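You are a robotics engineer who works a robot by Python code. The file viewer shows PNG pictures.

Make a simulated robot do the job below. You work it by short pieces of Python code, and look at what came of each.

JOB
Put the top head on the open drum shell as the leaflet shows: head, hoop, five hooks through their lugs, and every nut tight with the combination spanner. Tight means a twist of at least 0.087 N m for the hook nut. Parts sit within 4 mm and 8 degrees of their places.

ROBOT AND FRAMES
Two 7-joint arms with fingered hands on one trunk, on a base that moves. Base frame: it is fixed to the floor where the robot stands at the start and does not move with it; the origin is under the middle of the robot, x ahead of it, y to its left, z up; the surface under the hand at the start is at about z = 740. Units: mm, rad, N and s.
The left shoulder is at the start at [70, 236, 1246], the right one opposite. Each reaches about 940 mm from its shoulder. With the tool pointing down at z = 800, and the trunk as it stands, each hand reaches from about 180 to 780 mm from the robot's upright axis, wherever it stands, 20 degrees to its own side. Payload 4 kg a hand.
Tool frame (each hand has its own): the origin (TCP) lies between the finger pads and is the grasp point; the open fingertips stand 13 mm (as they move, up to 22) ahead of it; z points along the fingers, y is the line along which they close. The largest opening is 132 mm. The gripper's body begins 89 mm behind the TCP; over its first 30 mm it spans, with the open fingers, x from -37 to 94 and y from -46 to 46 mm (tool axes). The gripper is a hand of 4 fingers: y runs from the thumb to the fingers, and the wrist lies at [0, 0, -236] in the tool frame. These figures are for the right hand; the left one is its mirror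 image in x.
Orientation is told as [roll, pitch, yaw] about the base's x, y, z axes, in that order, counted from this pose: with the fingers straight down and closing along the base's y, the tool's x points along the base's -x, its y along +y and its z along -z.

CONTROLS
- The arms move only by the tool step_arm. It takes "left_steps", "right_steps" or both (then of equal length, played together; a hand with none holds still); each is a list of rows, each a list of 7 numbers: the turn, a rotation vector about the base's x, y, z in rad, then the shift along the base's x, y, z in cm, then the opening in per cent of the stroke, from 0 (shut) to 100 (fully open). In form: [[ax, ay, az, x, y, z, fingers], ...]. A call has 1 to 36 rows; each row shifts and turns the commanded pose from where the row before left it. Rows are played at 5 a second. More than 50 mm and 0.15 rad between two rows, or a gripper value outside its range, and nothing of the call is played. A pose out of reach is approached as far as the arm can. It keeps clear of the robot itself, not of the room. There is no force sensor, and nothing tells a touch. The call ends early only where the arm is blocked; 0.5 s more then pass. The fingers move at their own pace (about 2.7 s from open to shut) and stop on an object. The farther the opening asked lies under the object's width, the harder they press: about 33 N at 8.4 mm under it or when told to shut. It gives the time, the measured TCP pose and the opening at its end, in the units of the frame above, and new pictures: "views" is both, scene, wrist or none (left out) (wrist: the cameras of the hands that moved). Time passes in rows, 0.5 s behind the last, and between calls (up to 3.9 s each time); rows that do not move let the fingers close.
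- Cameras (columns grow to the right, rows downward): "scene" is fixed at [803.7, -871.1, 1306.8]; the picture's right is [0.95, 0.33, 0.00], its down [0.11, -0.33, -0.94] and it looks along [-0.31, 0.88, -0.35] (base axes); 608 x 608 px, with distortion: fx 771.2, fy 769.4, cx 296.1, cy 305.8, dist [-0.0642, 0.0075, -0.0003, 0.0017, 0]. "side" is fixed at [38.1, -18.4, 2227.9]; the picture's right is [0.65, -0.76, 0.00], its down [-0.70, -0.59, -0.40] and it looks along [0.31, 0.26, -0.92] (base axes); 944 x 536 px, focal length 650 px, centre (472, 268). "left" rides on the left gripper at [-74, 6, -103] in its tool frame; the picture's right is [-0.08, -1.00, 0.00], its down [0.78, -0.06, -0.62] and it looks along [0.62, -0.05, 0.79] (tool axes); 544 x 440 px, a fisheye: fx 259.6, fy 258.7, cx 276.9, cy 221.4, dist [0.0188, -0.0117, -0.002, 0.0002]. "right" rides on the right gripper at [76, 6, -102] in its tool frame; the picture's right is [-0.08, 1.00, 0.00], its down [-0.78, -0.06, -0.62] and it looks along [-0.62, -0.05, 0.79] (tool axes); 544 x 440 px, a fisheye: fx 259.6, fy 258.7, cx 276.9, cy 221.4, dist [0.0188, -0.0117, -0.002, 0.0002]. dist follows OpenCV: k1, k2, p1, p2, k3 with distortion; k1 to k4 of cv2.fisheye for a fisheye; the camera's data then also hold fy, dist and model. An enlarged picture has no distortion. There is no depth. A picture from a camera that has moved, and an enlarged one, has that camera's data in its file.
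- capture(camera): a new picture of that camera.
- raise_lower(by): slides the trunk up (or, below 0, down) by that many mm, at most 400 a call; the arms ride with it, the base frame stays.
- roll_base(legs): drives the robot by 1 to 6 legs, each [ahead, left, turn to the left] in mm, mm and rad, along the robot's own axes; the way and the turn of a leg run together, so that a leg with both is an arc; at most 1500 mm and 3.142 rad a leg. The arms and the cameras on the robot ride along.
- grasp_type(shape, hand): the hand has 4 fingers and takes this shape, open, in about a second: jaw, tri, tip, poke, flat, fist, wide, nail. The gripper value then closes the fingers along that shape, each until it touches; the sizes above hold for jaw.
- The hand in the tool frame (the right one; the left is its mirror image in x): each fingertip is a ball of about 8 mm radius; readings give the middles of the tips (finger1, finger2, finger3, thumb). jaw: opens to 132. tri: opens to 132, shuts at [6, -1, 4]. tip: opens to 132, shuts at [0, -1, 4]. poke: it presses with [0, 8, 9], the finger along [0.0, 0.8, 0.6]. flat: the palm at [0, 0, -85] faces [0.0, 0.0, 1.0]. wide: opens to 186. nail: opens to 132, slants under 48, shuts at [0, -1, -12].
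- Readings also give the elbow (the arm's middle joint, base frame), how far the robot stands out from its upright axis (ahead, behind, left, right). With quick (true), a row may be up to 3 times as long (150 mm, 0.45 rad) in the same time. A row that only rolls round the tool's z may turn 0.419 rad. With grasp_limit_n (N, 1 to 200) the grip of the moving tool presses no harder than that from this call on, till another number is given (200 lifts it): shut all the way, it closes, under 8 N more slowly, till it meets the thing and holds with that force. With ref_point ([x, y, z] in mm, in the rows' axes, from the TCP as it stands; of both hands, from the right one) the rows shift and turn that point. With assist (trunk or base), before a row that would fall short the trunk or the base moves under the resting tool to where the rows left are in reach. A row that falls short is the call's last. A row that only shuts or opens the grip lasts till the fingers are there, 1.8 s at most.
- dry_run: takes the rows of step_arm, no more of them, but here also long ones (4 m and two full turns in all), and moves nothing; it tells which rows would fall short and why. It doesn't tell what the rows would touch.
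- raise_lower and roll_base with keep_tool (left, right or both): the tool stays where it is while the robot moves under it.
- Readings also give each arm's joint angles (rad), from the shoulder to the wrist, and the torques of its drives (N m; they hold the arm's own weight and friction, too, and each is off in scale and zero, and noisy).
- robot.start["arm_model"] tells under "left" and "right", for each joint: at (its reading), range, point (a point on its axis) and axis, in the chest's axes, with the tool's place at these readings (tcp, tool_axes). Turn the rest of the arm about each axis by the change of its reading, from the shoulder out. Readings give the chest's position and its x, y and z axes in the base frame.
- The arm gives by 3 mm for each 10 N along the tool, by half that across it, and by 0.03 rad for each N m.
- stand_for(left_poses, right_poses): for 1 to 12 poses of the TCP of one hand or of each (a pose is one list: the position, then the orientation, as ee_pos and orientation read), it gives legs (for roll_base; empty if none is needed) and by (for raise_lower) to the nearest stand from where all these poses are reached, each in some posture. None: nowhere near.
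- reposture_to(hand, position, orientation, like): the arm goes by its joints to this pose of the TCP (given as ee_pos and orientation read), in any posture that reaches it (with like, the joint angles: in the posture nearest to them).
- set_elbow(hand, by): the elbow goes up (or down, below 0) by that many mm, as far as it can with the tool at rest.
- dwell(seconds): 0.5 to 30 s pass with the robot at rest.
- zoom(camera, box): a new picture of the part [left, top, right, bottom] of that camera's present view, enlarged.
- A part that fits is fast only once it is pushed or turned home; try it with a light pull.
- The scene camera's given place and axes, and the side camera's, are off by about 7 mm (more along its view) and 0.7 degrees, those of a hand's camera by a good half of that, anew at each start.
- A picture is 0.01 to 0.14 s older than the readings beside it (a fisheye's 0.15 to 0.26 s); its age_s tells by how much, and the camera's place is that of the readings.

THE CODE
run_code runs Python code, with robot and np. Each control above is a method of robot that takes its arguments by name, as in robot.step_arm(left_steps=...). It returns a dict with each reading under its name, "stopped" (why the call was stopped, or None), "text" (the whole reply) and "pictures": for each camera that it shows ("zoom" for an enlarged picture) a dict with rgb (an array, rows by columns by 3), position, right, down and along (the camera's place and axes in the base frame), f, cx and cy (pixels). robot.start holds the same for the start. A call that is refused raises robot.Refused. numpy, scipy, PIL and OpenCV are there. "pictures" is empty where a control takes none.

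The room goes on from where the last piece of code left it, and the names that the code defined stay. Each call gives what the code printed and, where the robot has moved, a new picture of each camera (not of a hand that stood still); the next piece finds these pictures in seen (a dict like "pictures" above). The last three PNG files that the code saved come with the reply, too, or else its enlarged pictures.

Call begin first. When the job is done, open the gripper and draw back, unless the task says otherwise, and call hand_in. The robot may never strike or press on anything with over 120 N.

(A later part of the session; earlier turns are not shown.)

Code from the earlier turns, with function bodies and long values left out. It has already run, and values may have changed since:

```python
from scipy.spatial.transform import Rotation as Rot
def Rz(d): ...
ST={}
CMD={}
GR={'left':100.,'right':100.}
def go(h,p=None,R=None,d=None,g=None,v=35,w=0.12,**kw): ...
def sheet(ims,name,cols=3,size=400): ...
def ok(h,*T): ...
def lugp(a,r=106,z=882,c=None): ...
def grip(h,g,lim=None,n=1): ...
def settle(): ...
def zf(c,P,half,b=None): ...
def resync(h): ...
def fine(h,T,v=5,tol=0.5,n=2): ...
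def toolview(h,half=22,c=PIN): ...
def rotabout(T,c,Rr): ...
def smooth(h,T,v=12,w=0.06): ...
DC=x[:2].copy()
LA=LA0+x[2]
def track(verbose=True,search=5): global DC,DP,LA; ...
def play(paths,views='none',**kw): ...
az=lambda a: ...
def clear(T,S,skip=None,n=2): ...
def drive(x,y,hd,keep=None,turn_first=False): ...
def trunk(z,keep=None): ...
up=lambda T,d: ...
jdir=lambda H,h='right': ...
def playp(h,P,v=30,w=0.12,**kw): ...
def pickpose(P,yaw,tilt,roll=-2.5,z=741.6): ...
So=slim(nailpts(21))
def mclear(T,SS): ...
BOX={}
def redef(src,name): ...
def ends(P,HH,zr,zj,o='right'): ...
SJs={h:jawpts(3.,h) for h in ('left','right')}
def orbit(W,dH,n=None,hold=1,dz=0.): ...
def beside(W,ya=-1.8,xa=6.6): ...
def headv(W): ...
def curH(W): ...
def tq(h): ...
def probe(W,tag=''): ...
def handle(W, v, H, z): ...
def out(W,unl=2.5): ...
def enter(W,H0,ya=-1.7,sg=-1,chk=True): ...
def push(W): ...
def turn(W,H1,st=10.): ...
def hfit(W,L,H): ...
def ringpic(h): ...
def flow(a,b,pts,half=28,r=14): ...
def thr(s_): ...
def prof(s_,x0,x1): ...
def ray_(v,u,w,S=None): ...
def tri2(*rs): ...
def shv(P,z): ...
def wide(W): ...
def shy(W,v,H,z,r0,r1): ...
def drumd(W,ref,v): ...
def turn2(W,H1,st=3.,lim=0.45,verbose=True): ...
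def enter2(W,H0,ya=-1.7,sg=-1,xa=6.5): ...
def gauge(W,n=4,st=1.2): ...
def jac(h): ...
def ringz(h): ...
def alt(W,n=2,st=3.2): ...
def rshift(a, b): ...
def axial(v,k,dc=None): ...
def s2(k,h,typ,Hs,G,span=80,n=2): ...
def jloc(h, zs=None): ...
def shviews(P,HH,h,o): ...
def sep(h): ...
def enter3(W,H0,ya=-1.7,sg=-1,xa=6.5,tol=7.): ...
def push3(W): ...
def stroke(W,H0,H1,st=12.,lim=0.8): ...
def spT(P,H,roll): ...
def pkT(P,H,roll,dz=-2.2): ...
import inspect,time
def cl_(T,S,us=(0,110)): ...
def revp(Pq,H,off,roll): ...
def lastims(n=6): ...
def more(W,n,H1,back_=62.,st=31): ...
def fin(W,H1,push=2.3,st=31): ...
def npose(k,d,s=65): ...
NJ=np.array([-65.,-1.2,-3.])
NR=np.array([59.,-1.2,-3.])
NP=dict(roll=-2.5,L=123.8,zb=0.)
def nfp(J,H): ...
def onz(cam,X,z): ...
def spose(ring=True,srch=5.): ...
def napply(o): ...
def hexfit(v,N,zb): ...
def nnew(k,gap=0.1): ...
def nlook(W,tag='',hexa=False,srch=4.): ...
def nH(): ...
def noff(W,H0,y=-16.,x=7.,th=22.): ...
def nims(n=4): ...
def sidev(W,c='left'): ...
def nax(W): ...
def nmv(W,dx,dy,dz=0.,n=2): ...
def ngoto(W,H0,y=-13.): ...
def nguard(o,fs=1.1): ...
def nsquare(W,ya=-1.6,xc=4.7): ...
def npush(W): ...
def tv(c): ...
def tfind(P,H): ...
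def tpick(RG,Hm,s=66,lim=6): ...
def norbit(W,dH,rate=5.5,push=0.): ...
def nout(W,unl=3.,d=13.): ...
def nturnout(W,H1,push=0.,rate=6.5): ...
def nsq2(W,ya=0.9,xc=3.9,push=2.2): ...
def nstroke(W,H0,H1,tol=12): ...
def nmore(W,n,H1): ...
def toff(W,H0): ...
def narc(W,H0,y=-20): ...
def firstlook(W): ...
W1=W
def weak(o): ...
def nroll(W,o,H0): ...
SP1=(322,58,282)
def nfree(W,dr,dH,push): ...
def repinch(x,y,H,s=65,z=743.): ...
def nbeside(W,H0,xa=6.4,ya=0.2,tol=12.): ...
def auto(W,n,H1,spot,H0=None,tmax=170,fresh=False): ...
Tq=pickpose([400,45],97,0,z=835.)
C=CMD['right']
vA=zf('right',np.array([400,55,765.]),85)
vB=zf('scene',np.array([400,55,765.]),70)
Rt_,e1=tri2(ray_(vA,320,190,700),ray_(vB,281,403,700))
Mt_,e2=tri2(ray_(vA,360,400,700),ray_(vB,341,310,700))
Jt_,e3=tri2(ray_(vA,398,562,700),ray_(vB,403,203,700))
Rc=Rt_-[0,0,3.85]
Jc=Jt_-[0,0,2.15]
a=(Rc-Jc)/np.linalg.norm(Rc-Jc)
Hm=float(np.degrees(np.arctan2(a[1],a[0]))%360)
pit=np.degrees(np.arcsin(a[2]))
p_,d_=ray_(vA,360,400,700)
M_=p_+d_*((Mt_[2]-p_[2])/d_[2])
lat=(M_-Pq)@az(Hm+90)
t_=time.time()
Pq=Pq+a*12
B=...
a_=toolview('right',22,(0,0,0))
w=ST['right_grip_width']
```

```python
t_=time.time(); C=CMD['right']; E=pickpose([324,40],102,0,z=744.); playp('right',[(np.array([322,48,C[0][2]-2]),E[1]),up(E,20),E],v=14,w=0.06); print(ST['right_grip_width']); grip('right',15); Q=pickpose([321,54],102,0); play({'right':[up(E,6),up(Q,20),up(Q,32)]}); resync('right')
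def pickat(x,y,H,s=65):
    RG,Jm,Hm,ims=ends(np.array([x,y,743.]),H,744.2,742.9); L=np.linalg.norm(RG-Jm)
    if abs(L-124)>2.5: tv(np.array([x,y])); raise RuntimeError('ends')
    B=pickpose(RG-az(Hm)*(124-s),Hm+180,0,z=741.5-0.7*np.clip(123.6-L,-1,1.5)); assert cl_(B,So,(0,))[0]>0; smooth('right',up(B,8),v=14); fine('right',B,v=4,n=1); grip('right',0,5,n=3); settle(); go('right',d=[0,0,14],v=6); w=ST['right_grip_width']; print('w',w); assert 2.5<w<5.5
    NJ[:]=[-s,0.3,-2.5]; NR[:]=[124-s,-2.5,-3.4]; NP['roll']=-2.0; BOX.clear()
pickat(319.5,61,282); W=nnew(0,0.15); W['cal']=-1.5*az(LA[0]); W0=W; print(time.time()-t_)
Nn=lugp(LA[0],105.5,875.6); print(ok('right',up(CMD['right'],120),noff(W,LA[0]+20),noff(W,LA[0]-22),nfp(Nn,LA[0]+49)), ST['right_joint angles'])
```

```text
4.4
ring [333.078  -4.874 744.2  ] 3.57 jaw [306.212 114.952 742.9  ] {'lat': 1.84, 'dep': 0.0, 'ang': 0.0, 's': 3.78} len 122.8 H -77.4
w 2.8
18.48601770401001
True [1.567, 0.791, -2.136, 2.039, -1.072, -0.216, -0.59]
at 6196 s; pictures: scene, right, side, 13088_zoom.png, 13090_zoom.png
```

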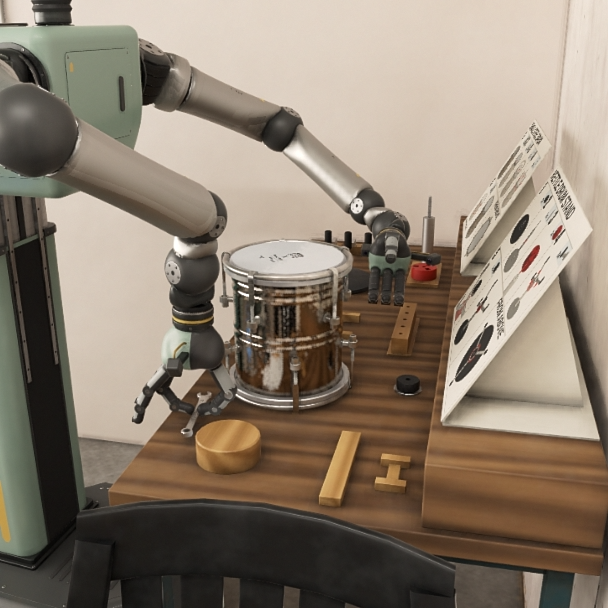

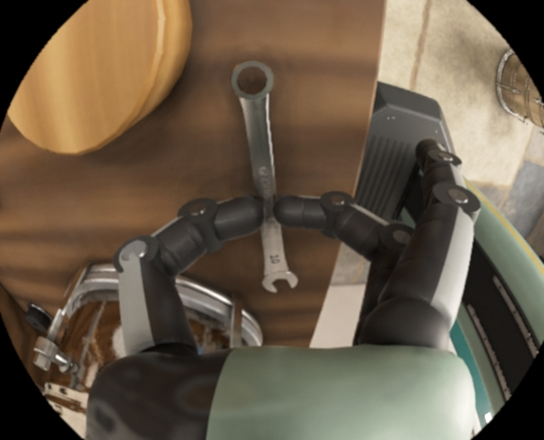

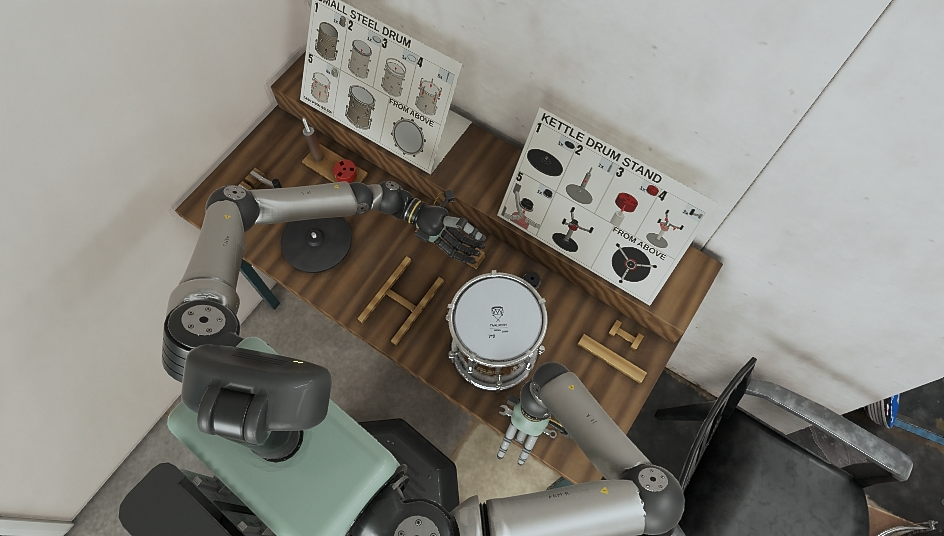

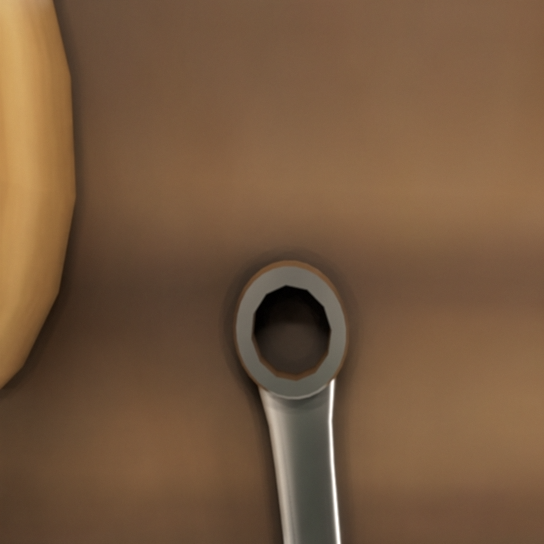

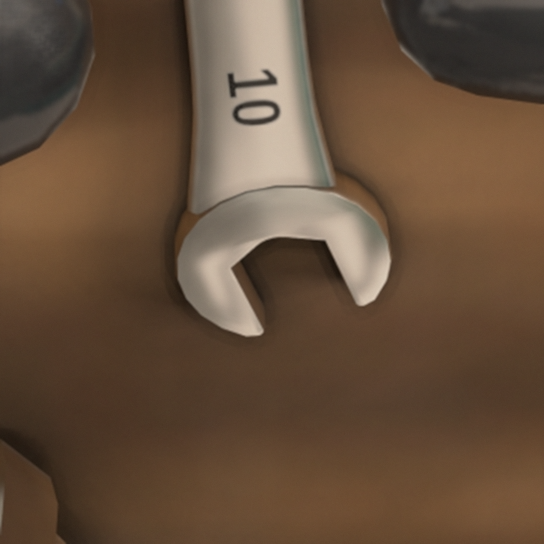

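```python
def arcto(T,zt=876.,bul=25.):
    C=CMD['right']; D=np.r_[DC,0]; r0=C[0]-D; r1=T[0]-D; a0=np.degrees(np.arctan2(r0[1],r0[0])); da=(np.degrees(np.arctan2(r1[1],r1[0]))-a0+180)%360-180; rv=Rot.from_matrix(T[1]@C[1].T).as_rotvec()
    Pp=[(np.r_[(C[0]+az(a0)*8)[:2],zt],C[1])]
    for s in np.linspace(0,1,7)[1:]: r=np.hypot(*r0[:2])*(1-s)+np.hypot(*r1[:2])*s+bul*np.sin(np.pi*s); Pp.append((D+az(a0+da*s)*r+[0,0,zt],Rot.from_rotvec(rv*s).as_matrix()@C[1]))
    Pp[-1]=(np.r_[T[0][:2],zt if T[0][2]<800 else T[0][2]],T[1]); c=min(mclear(Q,[So]) for Q in Pp); cj=min(clear(Q,np.array([[*NJ,12.]]),n=1)[0] for Q in Pp[:-1]); print('arc',c,cj); assert c[0]>3 and cj[0]>2; return Pp
def closeat(B,need=3.7,tries=3):
    for i in range(tries):
        fine('right',B,v=4,n=1); grip('right',0,5,n=3); settle(); go('right',d=[0,0,6],v=3); w=ST['right_grip_width']; print('w',w,np.array(ST['right_fingertips'])[[1,3],2])
        if need<=w<5.3 or i==tries-1: break
        go('right',*up(B,0.8),v=4); grip('right',14); go('right',*up(B,3),v=4); B=up(B,(0.5,-0.9)[i%2])
    assert 2.5<w<5.6; go('right',d=[0,0,10],v=6)
def repinch(x,y,H,s=65,z=745.,here=False):
    t_=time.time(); a=NR-NJ; dy=np.degrees(np.arctan2(-a[1],a[0])); B=pickpose([x,y],H+180-dy,0,z=z); s0=-NJ[0]
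    if not here: playp('right',arcto(B)+[up(B,14)],v=35,w=0.125)
    play({'right':[up(B,7),up(B,2.5),B]}); grip('right',14); play({'right':[up(B,5),up(B,11),up(B,14)]}); resync('right')
    RG,Jm,Hm,ims=ends(np.array([x,y,743.])+az(H)*(56-s0),H,744.2,742.9); L=np.linalg.norm(RG-Jm)
    if abs(L-124)>2.5: sheet(ims,'c.png',2,500); raise RuntimeError('ends')
    closeat(pickpose(RG-az(Hm)*(124-s),Hm+180,0,z=741.5-0.5*np.clip(123.6-L,-1,1.5))); print('%.0f s'%(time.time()-t_)); NJ[:]=[-s,0.3,-2.3]; NR[:]=[124-s,-2.5,-3.5]; NP['roll']=-2.0
def toff(W,H0): W['H0']=H0; playp('right',arcto(noff(W,H0,y=-20)),v=35,w=0.125)
redef(inspect.getsource(auto).replace("(w<3.4 or","(w<W.get('wmin',3.4) or"),'auto') if 0 else None
t_=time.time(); repinch(320,53,282.6,here=True,z=743.5); toff(W,LA[0]+5); resync('right'); o,H0=firstlook(W); print(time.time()-t_,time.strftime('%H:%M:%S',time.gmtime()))
```

```text
ring [333.43   -6.259 744.2  ] 3.48 jaw [305.816 113.644 742.9  ] {'lat': 1.28, 'dep': 2.48, 'ang': 0.0, 's': 3.88} len 123.0 H -77.0
w 3.2 [ -9.7 -12.4]
w 3.6 [-10.  -11.9]
w 3.9 [-11.3 -13.7]
33 s
arc (31.1, 'hook0', 85) (20.7, 'lug0', 0)
STOPPED None [('right hand out of reach, approached as far as the arm can', 'row 13 (row 13: joint 4, 5 at its end (1 is at the shoulder); short by 13.0 mm and 0.087 rad)')]
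right pos [231.5  94.1 876.1] ori [ 2.235 -0.057 51.795] w 3.9 err [  18.353 -116.89     3.336] [ 0.059  0.529 62.651] q [ 1.578  0.85  -1.723  2.524 -1.454 -0.094  0.775]
Traceback (most recent call last):
  File "code783", line 21, in <module>
    t_=time.time(); repinch(320,53,282.6,here=True,z=743.5); toff(W,LA[0]+5); resync('right'); o,H0=firstlook(W); print(time.time()-t_,time.strftime('%H:%M:%S',time.gmtime()))
                                                             ~~~~^^^^^^^^^^^
  File "code783", line 19, in toff
    def toff(W,H0): W['H0']=H0; playp('right',arcto(noff(W,H0,y=-20)),v=35,w=0.125)
                                ~~~~~^^^^^^^^^^^^^^^^^^^^^^^^^^^^^^^^^^^^^^^^^^^^^^
  File "code419", line 11, in playp
    return play({h:path},**kw)
  File "code180", line 14, in play
    raise RuntimeError('stopped')
RuntimeError: stopped
at 6224 s; pictures: scene, right, side, 13109_zoom.png, 13111_zoom.png
```

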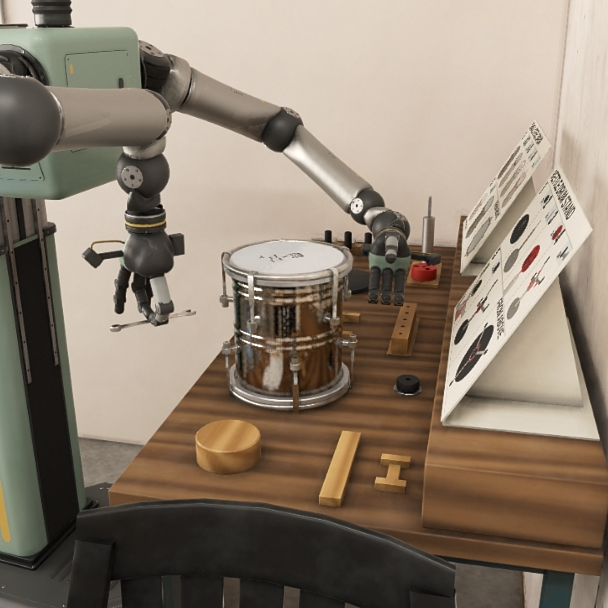

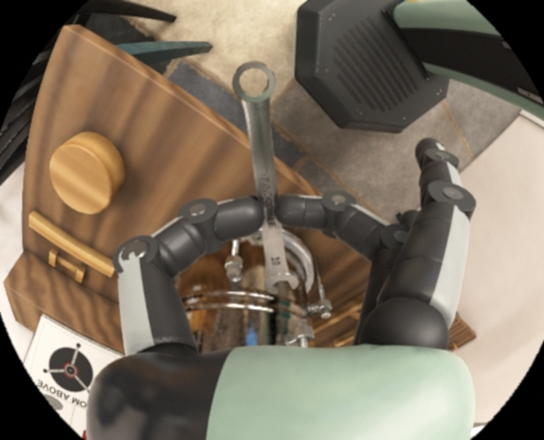

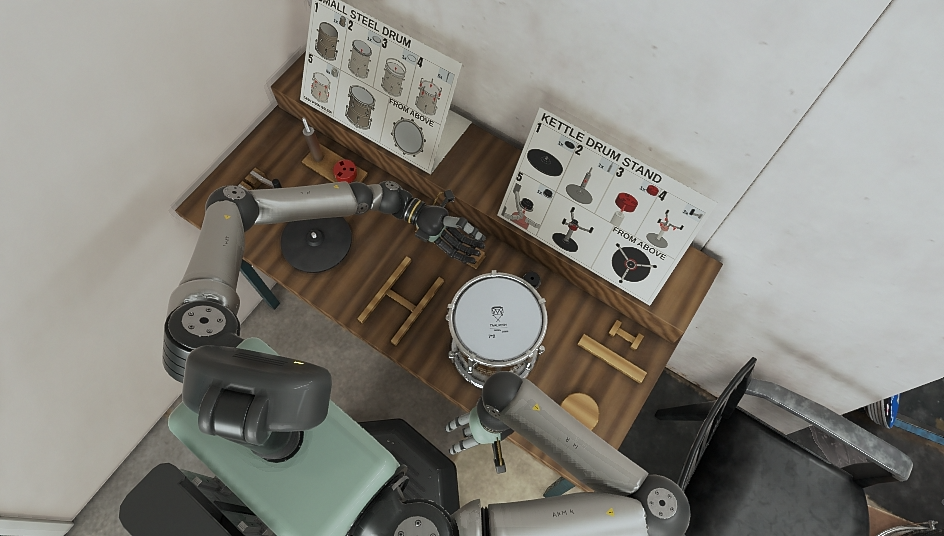

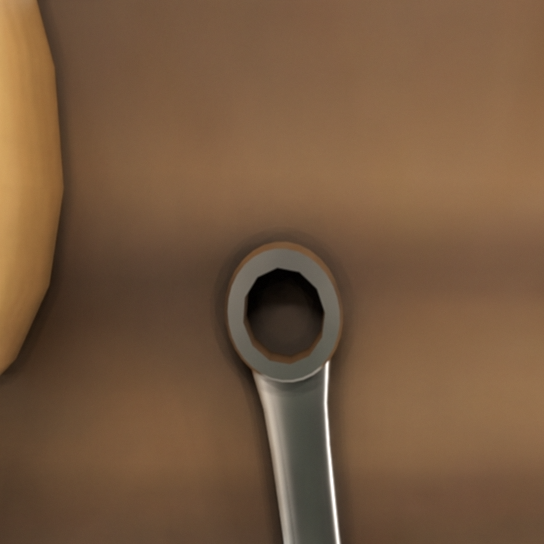

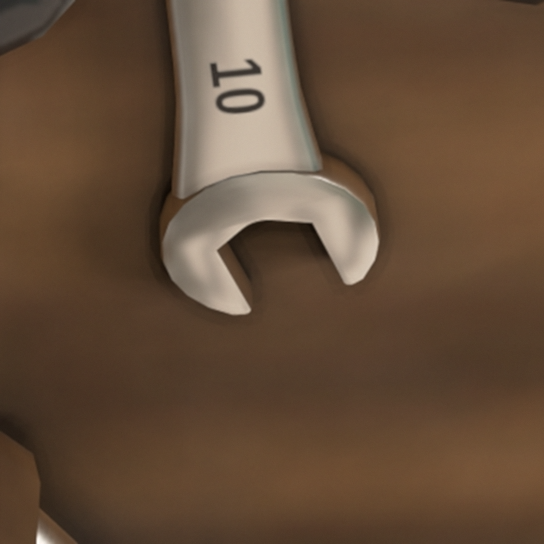

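```python
t_=time.time(); resync('right'); smooth('right',pickpose([290,70],70,0,z=876.),v=25,w=0.1); trunk(1300,'right'); C=CMD['left']; TLp=(np.array([660,540,1080.]),Rz(70)@C[1]); TLm=(np.array([560,450,1060.]),Rz(25)@C[1]); print(ok('left',TLm,TLp),mclear(TLp,[SJs['left']])); playp('left',[TLm,TLp],v=48,w=0.145)
drive(-220,350,0,keep='right'); print(ST['left_elbow'],CMD['left'][0],CMD['right'][0],ST['right_grip_width'])
Pp=arcto(noff(W,LA[0]+5,y=-20)); print(ok('right',*Pp,noff(W,LA[0]-24),nfp(Nn,LA[0]+49)),ok('right',pickpose([322,58],102,0))); toff(W,LA[0]+5); resync('right'); W['ls']=7.; o,H0=firstlook(W); print(time.time()-t_)
```

```text
trunk None [-77.0, 278.3, 1304.7]
True (138.5, 'leaflet', 31)
base None [-221.8, 356.6, 0.008] [-214.0, 355.7, 1305.5] {}
[21.4, 863.2, 1175.9] [ 525.222  610.143 1077.901] [288.27   71.2   872.872] 3.8
arc (31.1, 'hook0', 85) (21.2, 'lug0', 0)
True True
arc (31.1, 'hook0', 85) (21.2, 'lug0', 0)
first tip 7.5 -21.1 dz -1.9 H 170.5 J [-65.1   0.4  -2.9] R [58.6 -2.8] lug [0.1 0.9] s 1.4 1.3 2.5 a -0.5 w 3.7 ph 10 (1.19,0.07) lat 0.2 near -0.8
H0 175.9 rel -11.557228811307482
27.174005031585693
at 6241 s; pictures: scene, right, left, side, a.png
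```

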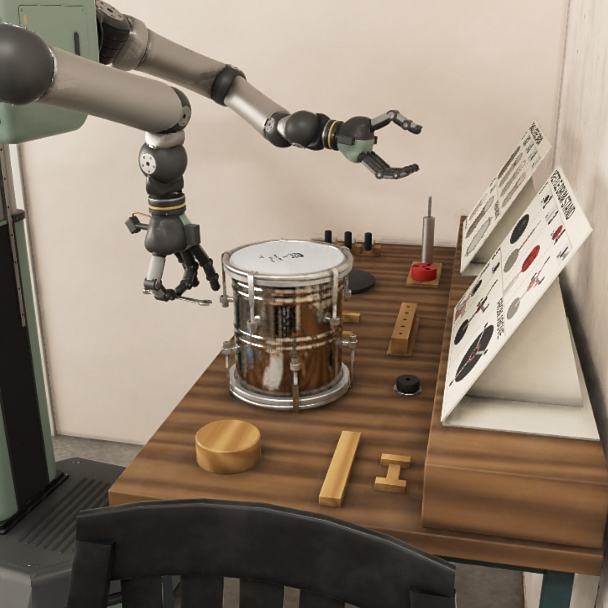

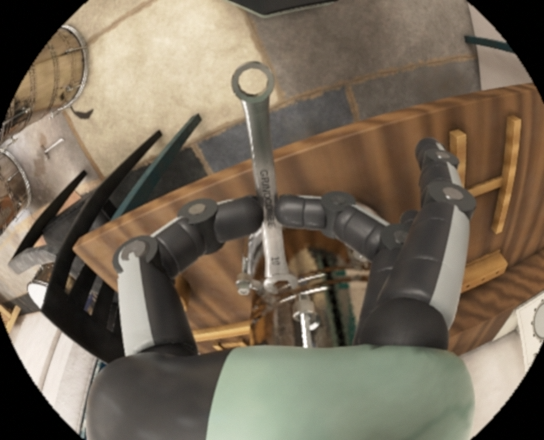

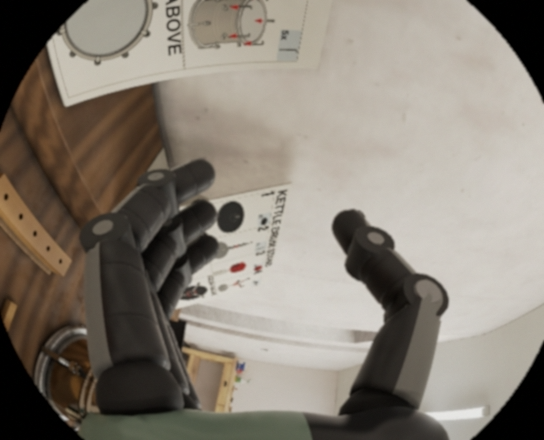

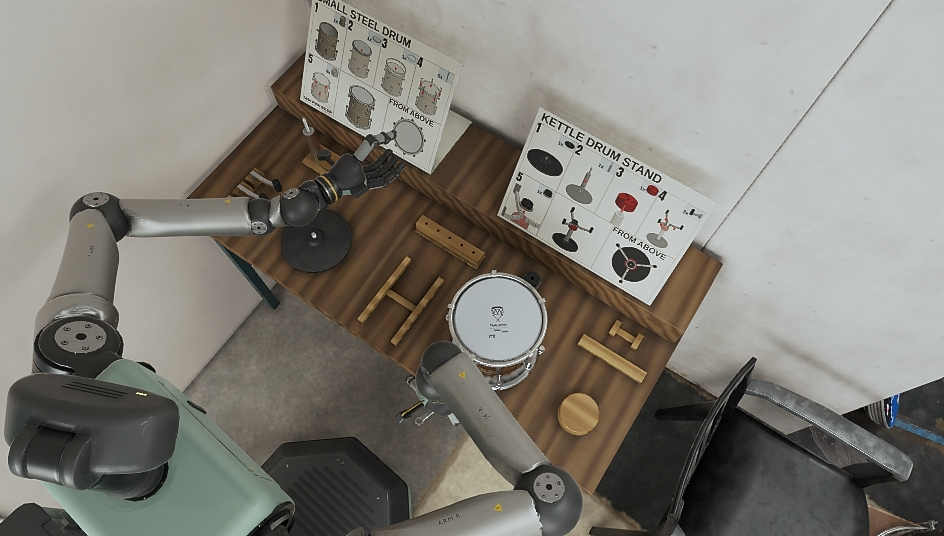

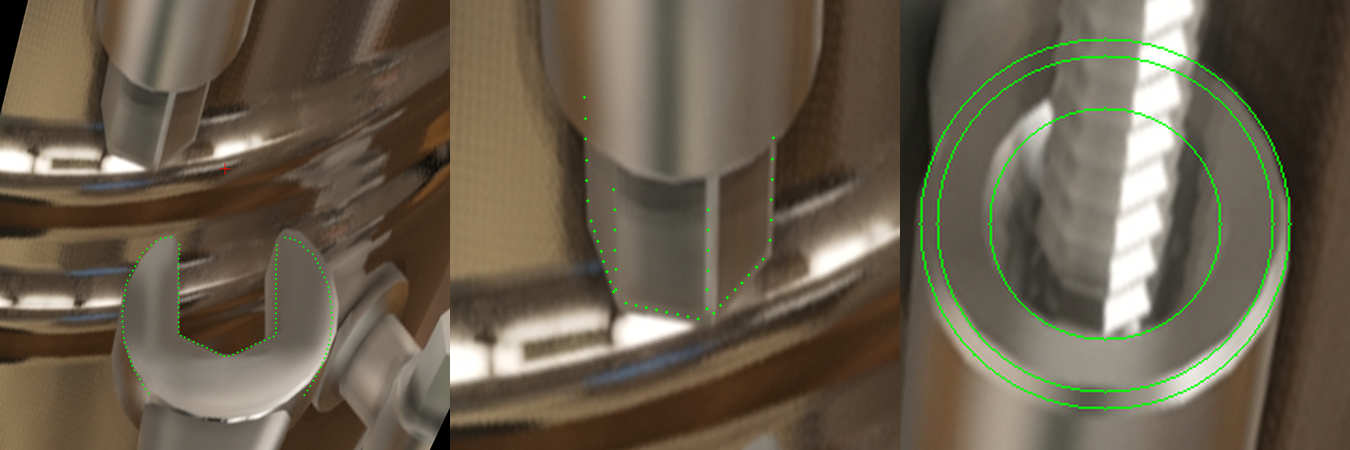

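```python
x=o['hx']; W['cal']=W['cal']+0.5*(x['lat']*x['ex']+x['near']*x['u']); t_=time.time()
def one(W,H0,H1):
    try: r=nstroke(W,H0,H1)
    except RuntimeError as e:
        if str(e)!='guard': raise
        r='guard'
    if r in('wedged','guard') and ST['right_grip_width']>0.8: j=jdir(nH(),'right'); C=CMD['right']; play({'right':[(C[0]-j*d,C[1]) for d in (1.5,4,9,14)]})
    W['Hn']=W['He']-63.5 if r=='ok' else (H0+W['dH']-LA[W['k']]+25)%60-25+LA[W['k']] if r=='phase' else W['H0']; print('->',r,'w',ST['right_grip_width'],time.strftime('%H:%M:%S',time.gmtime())); return r
r=one(W,177.,LA[0]+49); nims()
if ST['right_grip_width']>0.8: repinch(*SP1); toff(W,W['Hn']); r=one(W,W['Hn'],LA[0]+49); nims()
if ST['right_grip_width']>0.8: repinch(*SP1)
print(time.time()-t_)
```

```text
off tip 8.0 -10.2 dz 1.0 H 155.2 J [-65.6   0.3  -3.3] R [58.1 -2.9] lug [ 1.8 -1. ] s 1.5 1.2 2.4 a 0.0 w 3.7 ph 9 (1.11,0.21) lat 0.4 near 0.1
beside tip 4.6 -1.9 dz -0.4 H 153.0 J [-65.6   0.2  -3.7] R [58.1 -2.9] lug [-0.9  1.4] s 1.4 1.3 9.0 a 5.0 w 3.7 
beside tip 6.8 -4.3 dz 0.3 H 153.2 J [-65.6   0.6  -3.1] R [58.1 -2.9] lug [1.4 0.5] s 1.7 1.1 9.0 a 4.5 w 3.7 
beside tip 6.6 -0.8 dz -0.4 H 153.1 J [-65.6   0.5  -2.8] R [58.1 -2.9] lug [0.9 0.4] s 1.7 1.3 9.0 a 3.5 w 3.3 
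in tip 4.8 0.5 dz 0.3 H 175.9 J [-63.1   1.3  -3. ] R [60.5 -5.2] lug [ 2.6 -0. ] s 1.9 1.5 2.6 a 1.5 w 3.0 
in2 tip 5.4 1.8 dz -0.1 H 176.2 J [-63.    1.7  -2.5] R [60.6 -5.3] lug [1.1 0.2] s 1.6 1.6 2.5 a -1.0 w 3.0 
== stroke 0 turned 58 19+21 s
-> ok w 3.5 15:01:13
arc (22.6, 'hoop', 83) (0.9, 'lug0', 0)
Traceback (most recent call last):
  File "code785", line 10, in <module>
    if ST['right_grip_width']>0.8: repinch(*SP1); toff(W,W['Hn']); r=one(W,W['Hn'],LA[0]+49); nims()
                                   ~~~~~~~^^^^^^
  File "code783", line 14, in repinch
    if not here: playp('right',arcto(B)+[up(B,14)],v=35,w=0.125)
                               ~~~~~^^^
  File "code783", line 5, in arcto
    Pp[-1]=(np.r_[T[0][:2],zt if T[0][2]<800 else T[0][2]],T[1]); c=min(mclear(Q,[So]) for Q in Pp); cj=min(clear(Q,np.array([[*NJ,12.]]),n=1)[0] for Q in Pp[:-1]); print('arc',c,cj); assert c[0]>3 and cj[0]>2; return Pp
                                                                                                                                                                                               ^^^^^^^^^^^^^^^^^^
AssertionError
at 6254 s; pictures: scene, right, side, a.png
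```

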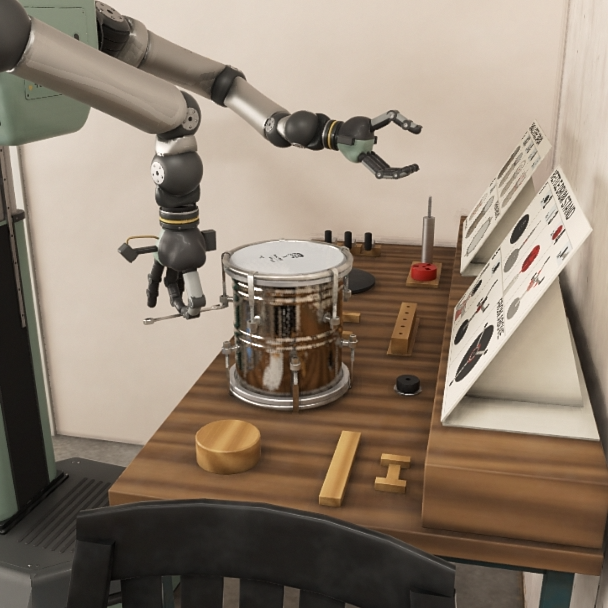

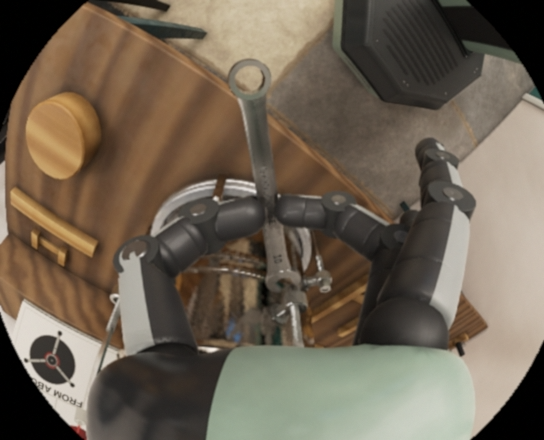

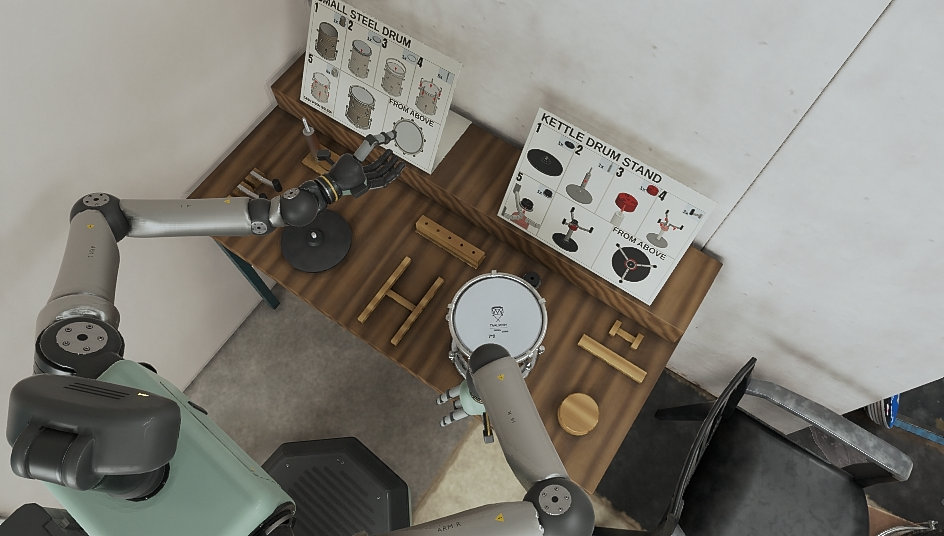

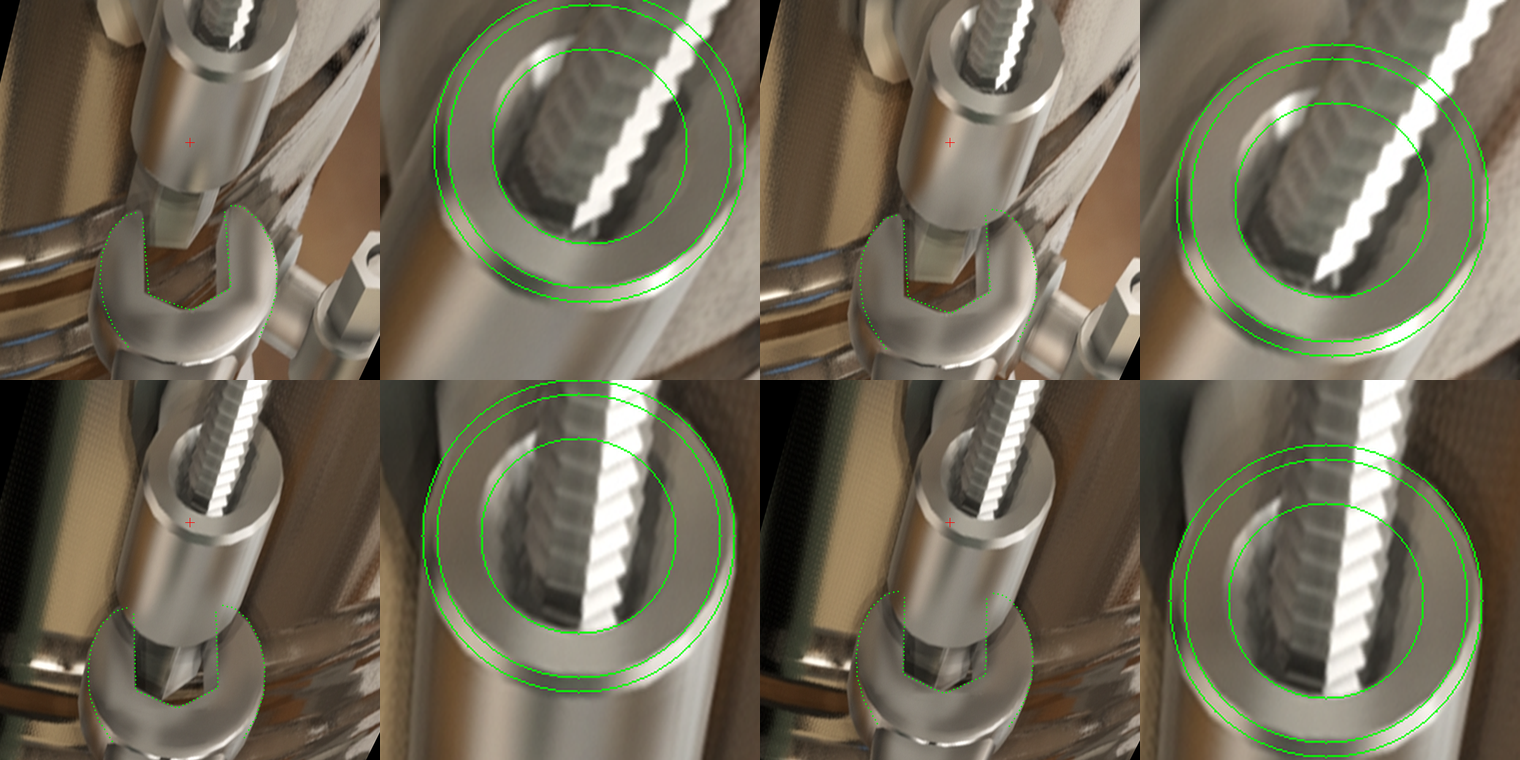

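```python
def away(): j=jdir(nH(),'right'); C=CMD['right']; play({'right':[(C[0]-j*d,C[1]) for d in (4,10)]})
def cycle(W,H1,spot):
    if ST['right_grip_width']<0.8: return 'dropped'
    away(); repinch(*spot); toff(W,W['Hn']); r=one(W,W['Hn'],H1); nims(); return r
t_=time.time(); r=cycle(W,LA[0]+49,SP1); print(time.time()-t_)
```

```text
arc (28.0, 'hoop', 83) (10.9, 'lug0', 0)
ring [335.374  -2.973 744.2  ] 3.53 jaw [310.806 117.862 742.9  ] {'lat': -0.88, 'dep': 2.56, 'ang': 0.0, 's': 3.89} len 123.3 H -78.5
w 4.6 [-11.7 -13.8]
17 s
arc (29.9, 'hook0', 85) (14.2, 'lug0', 0)
off tip 7.4 -10.8 dz -1.0 H 151.2 J [-65.4   0.7  -2.5] R [58.4 -2.6] lug [-0.9  0.3] s 1.6 1.2 2.5 a 0.5 w 4.2 ph 10 (0.95,0.20) lat 0.6 near -0.2
beside tip 5.8 -3.1 dz 0.9 H 153.4 J [-65.4   0.9  -3.1] R [58.4 -2.6] lug [-0.8  1. ] s 1.6 1.1 9.0 a 6.0 w 4.2 
beside tip 6.9 -1.1 dz 0.3 H 153.1 J [-65.4   0.2  -2.9] R [58.4 -2.6] lug [-0.6 -0.1] s 1.5 1.2 9.0 a 3.5 w 4.1 
in tip 4.8 1.3 dz 1.5 H 176.6 J [-64.3   1.6  -2. ] R [59.4 -4.1] lug [2.1 1.4] s 1.6 1.5 2.4 a 0.0 w 4.1 
== stroke 0 turned 116 16+14 s
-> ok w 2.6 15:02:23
53.901832580566406
at 6286 s; pictures: scene, side, a.png
```

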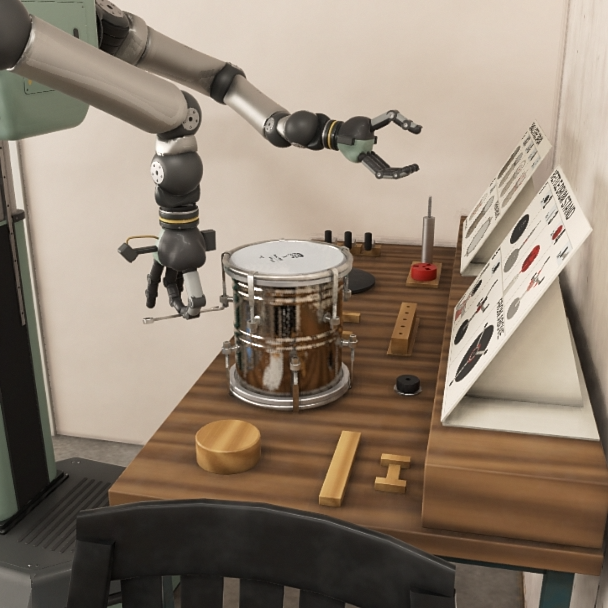

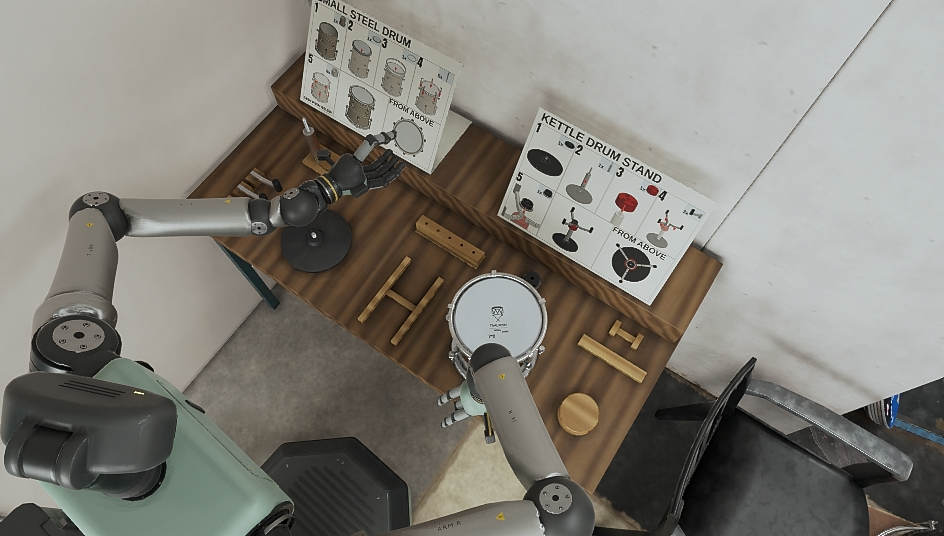

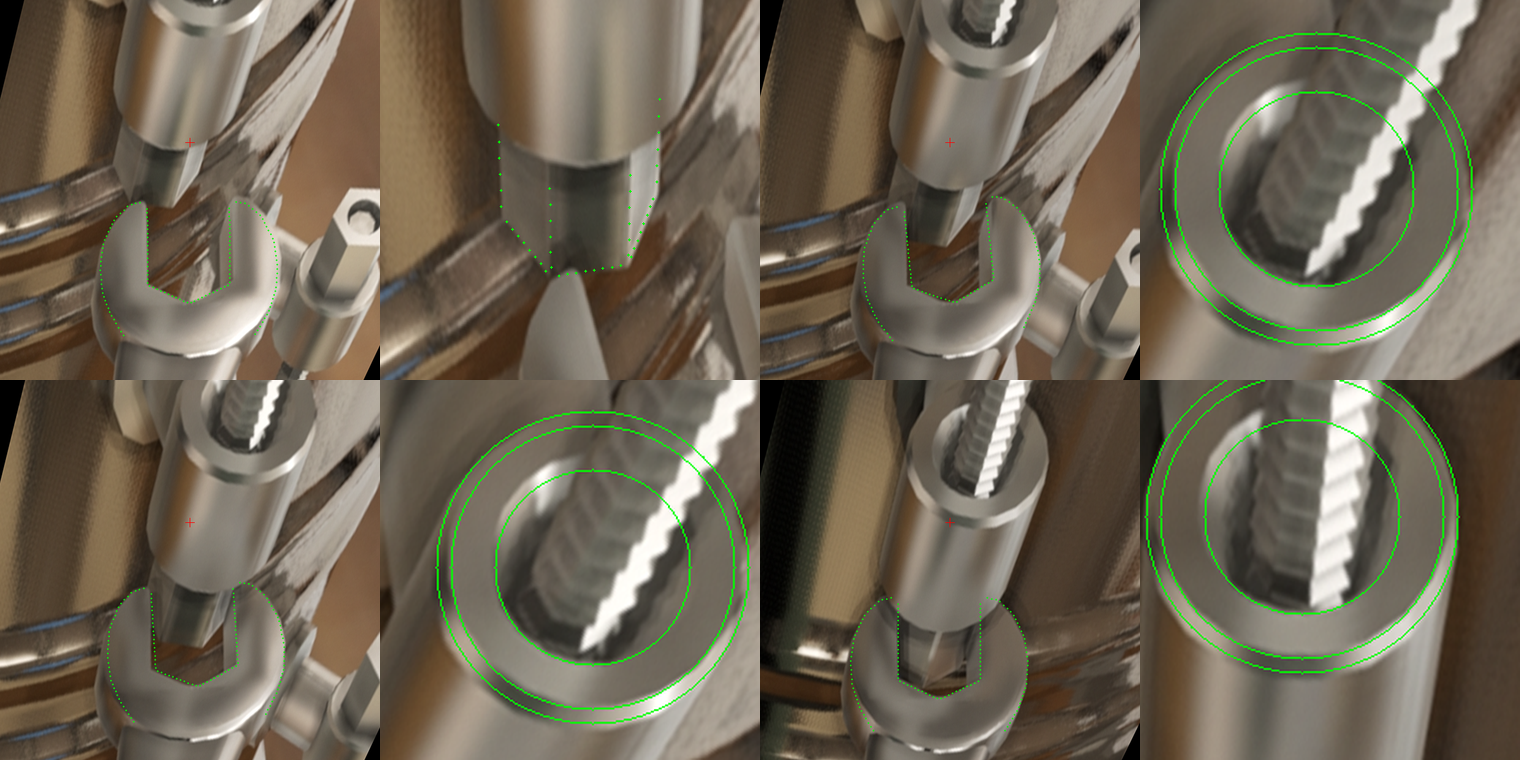

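```python
t_=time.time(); away(); repinch(*SP1); track(); toff(W,W['Hn']); r=one(W,W['Hn'],LA[0]+49); nims()
if ST['right_grip_width']>0.8: away(); repinch(*SP1); track()
print(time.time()-t_,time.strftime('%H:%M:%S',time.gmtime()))
```

```text
arc (28.0, 'hoop', 83) (10.1, 'lug0', 0)
ring [335.85   -3.746 744.2  ] 3.99 jaw [308.203 116.217 742.9  ] {'lat': 2.48, 'dep': 4.0, 'ang': 1.5, 's': 3.89} len 123.1 H -77.0
w 5.0 [-11.4 -11.7]
18 s
drum [409.871 221.382   0.069] change [0.053 0.011 0.015] res 0.09 [0.92, 0.74, 0.96]
arc (29.4, 'hook0', 85) (13.4, 'lug0', 0)
off tip 9.3 -4.8 dz 5.7 H 154.1 J [-68.3   5.    4.2] R [54.9 -4.3] lug [-0.6  0.6] s 0.4 1.2 1.4 a -6.5 w 5.0 ph 10 (1.13,0.38) lat 0.4 near -0.1
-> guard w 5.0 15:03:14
arc (31.7, 'hook1', 60) (24.6, 'lug0', 0)
ring [331.787  -0.831 744.2  ] 3.3 jaw [308.558 120.542 742.9  ] {'lat': 0.4, 'dep': 0.96, 'ang': -1.5, 's': 3.74} len 123.6 H -79.2
w 3.5 [-10.  -11.5]
w 3.4 [-10.2 -12.4]
w 3.4 [-10.1 -11.8]
36 s
drum [409.868 221.39    0.067] change [-0.003  0.008 -0.002] res 0.08 [0.92, 0.74, 0.95]
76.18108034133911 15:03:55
at 6346 s; pictures: scene, right, side, c.png, a.png
```

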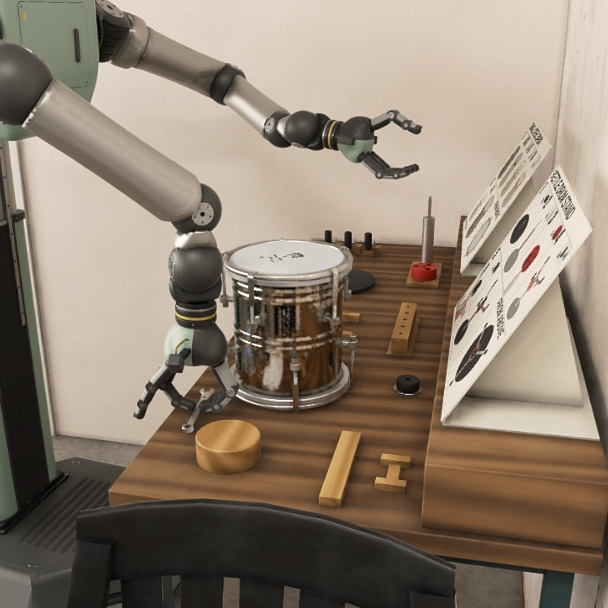

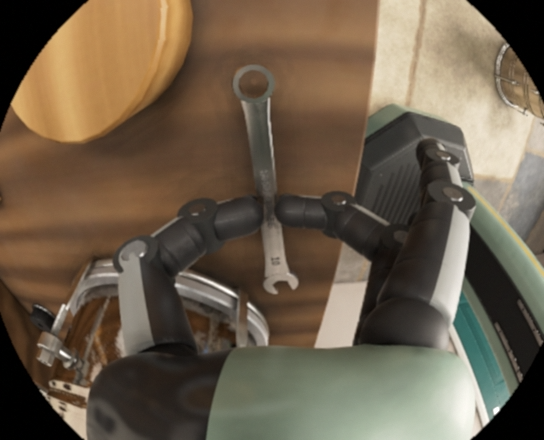

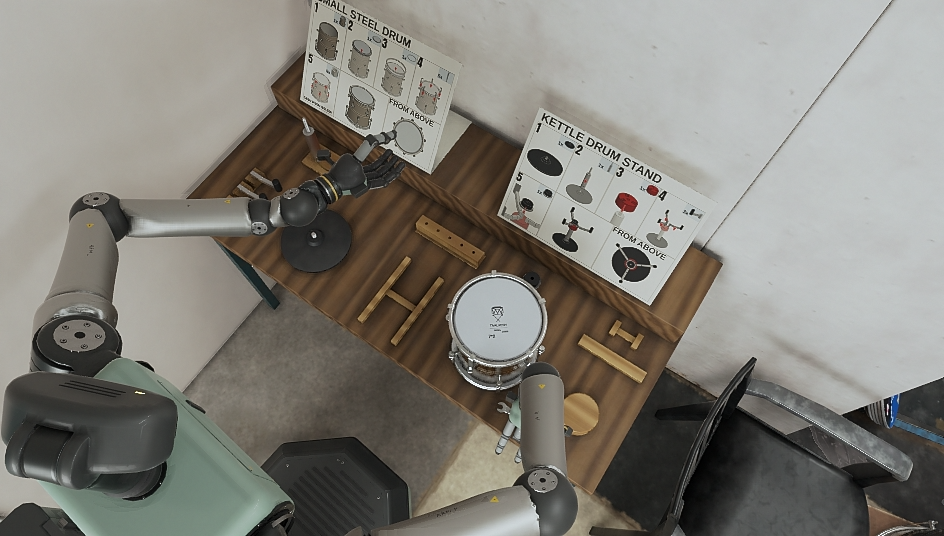

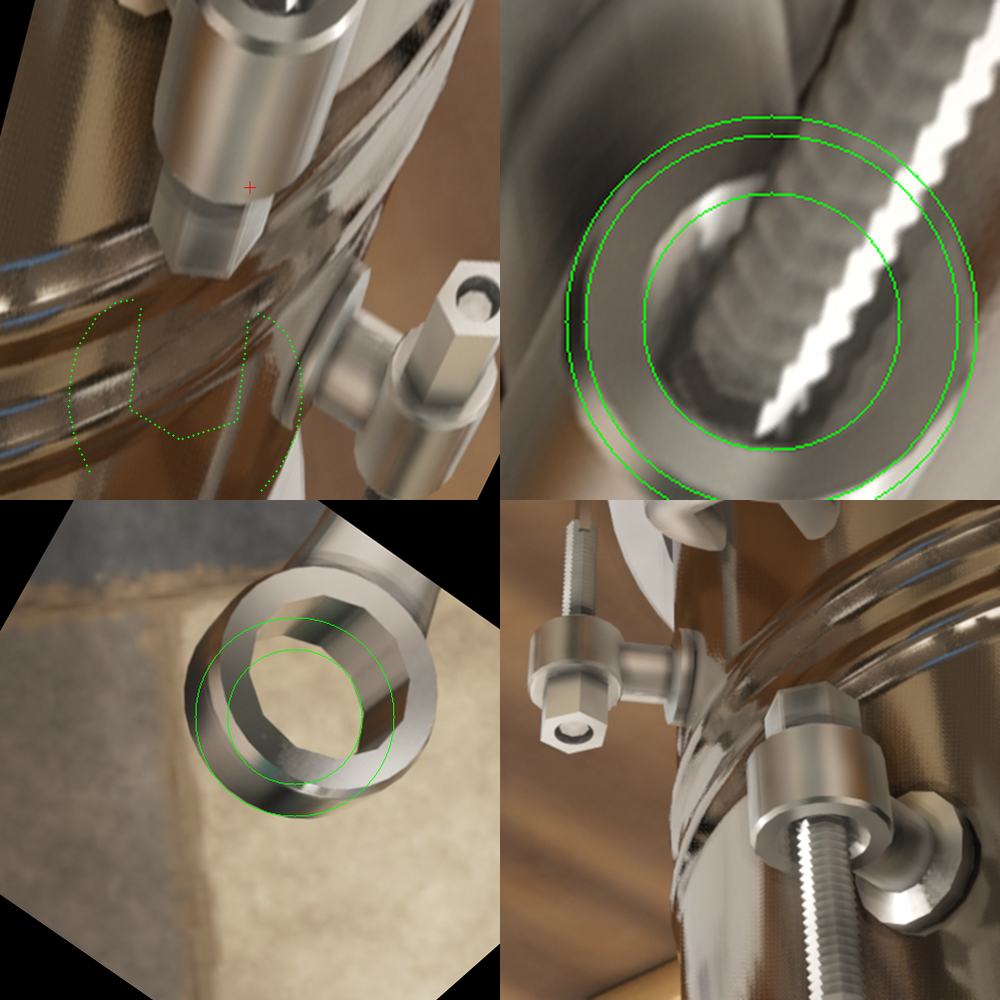

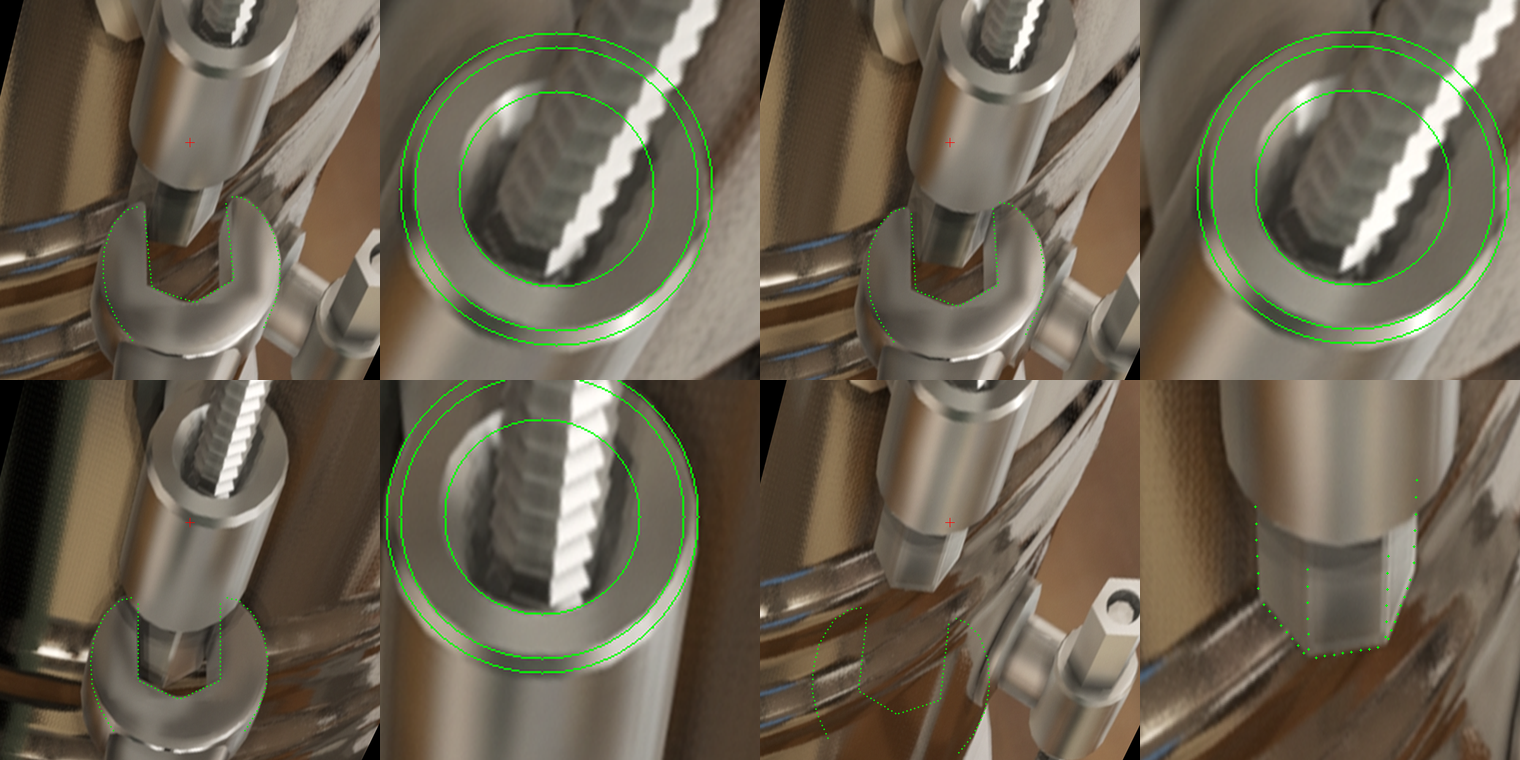

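```python
t_=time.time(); SP1=(322,59,282,63); toff(W,W['Hn']); r=one(W,W['Hn'],LA[0]+49); nims()
if ST['right_grip_width']>0.8: away(); repinch(*SP1); track()
print(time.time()-t_,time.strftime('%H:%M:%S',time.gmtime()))
```

```text
arc (31.6, 'hook0', 85) (15.5, 'lug0', 0)
off tip 7.6 -11.2 dz -0.2 H 151.4 J [-65.6   0.2  -1.9] R [58.1 -3.4] lug [0.1 0.1] s 2.0 1.3 2.9 a -2.5 w 2.0 ph 12 (1.04,0.28) lat 0.5 near -0.4
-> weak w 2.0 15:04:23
arc (31.1, 'hook1', 60) (15.2, 'lug0', 0)
ring [336.298   0.534 744.2  ] 3.65 jaw [310.541 121.325 742.9  ] {'lat': -1.12, 'dep': 2.64, 'ang': 0.0, 's': 3.94} len 123.5 H -78.0
w 4.0 [-10.7 -11.9]
19 s
drum [409.872 221.39    0.067] change [ 0.003 -0.     0.   ] res 0.08 [0.92, 0.74, 0.95]
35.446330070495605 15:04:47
at 6372 s; pictures: scene, right, side, a.png
```

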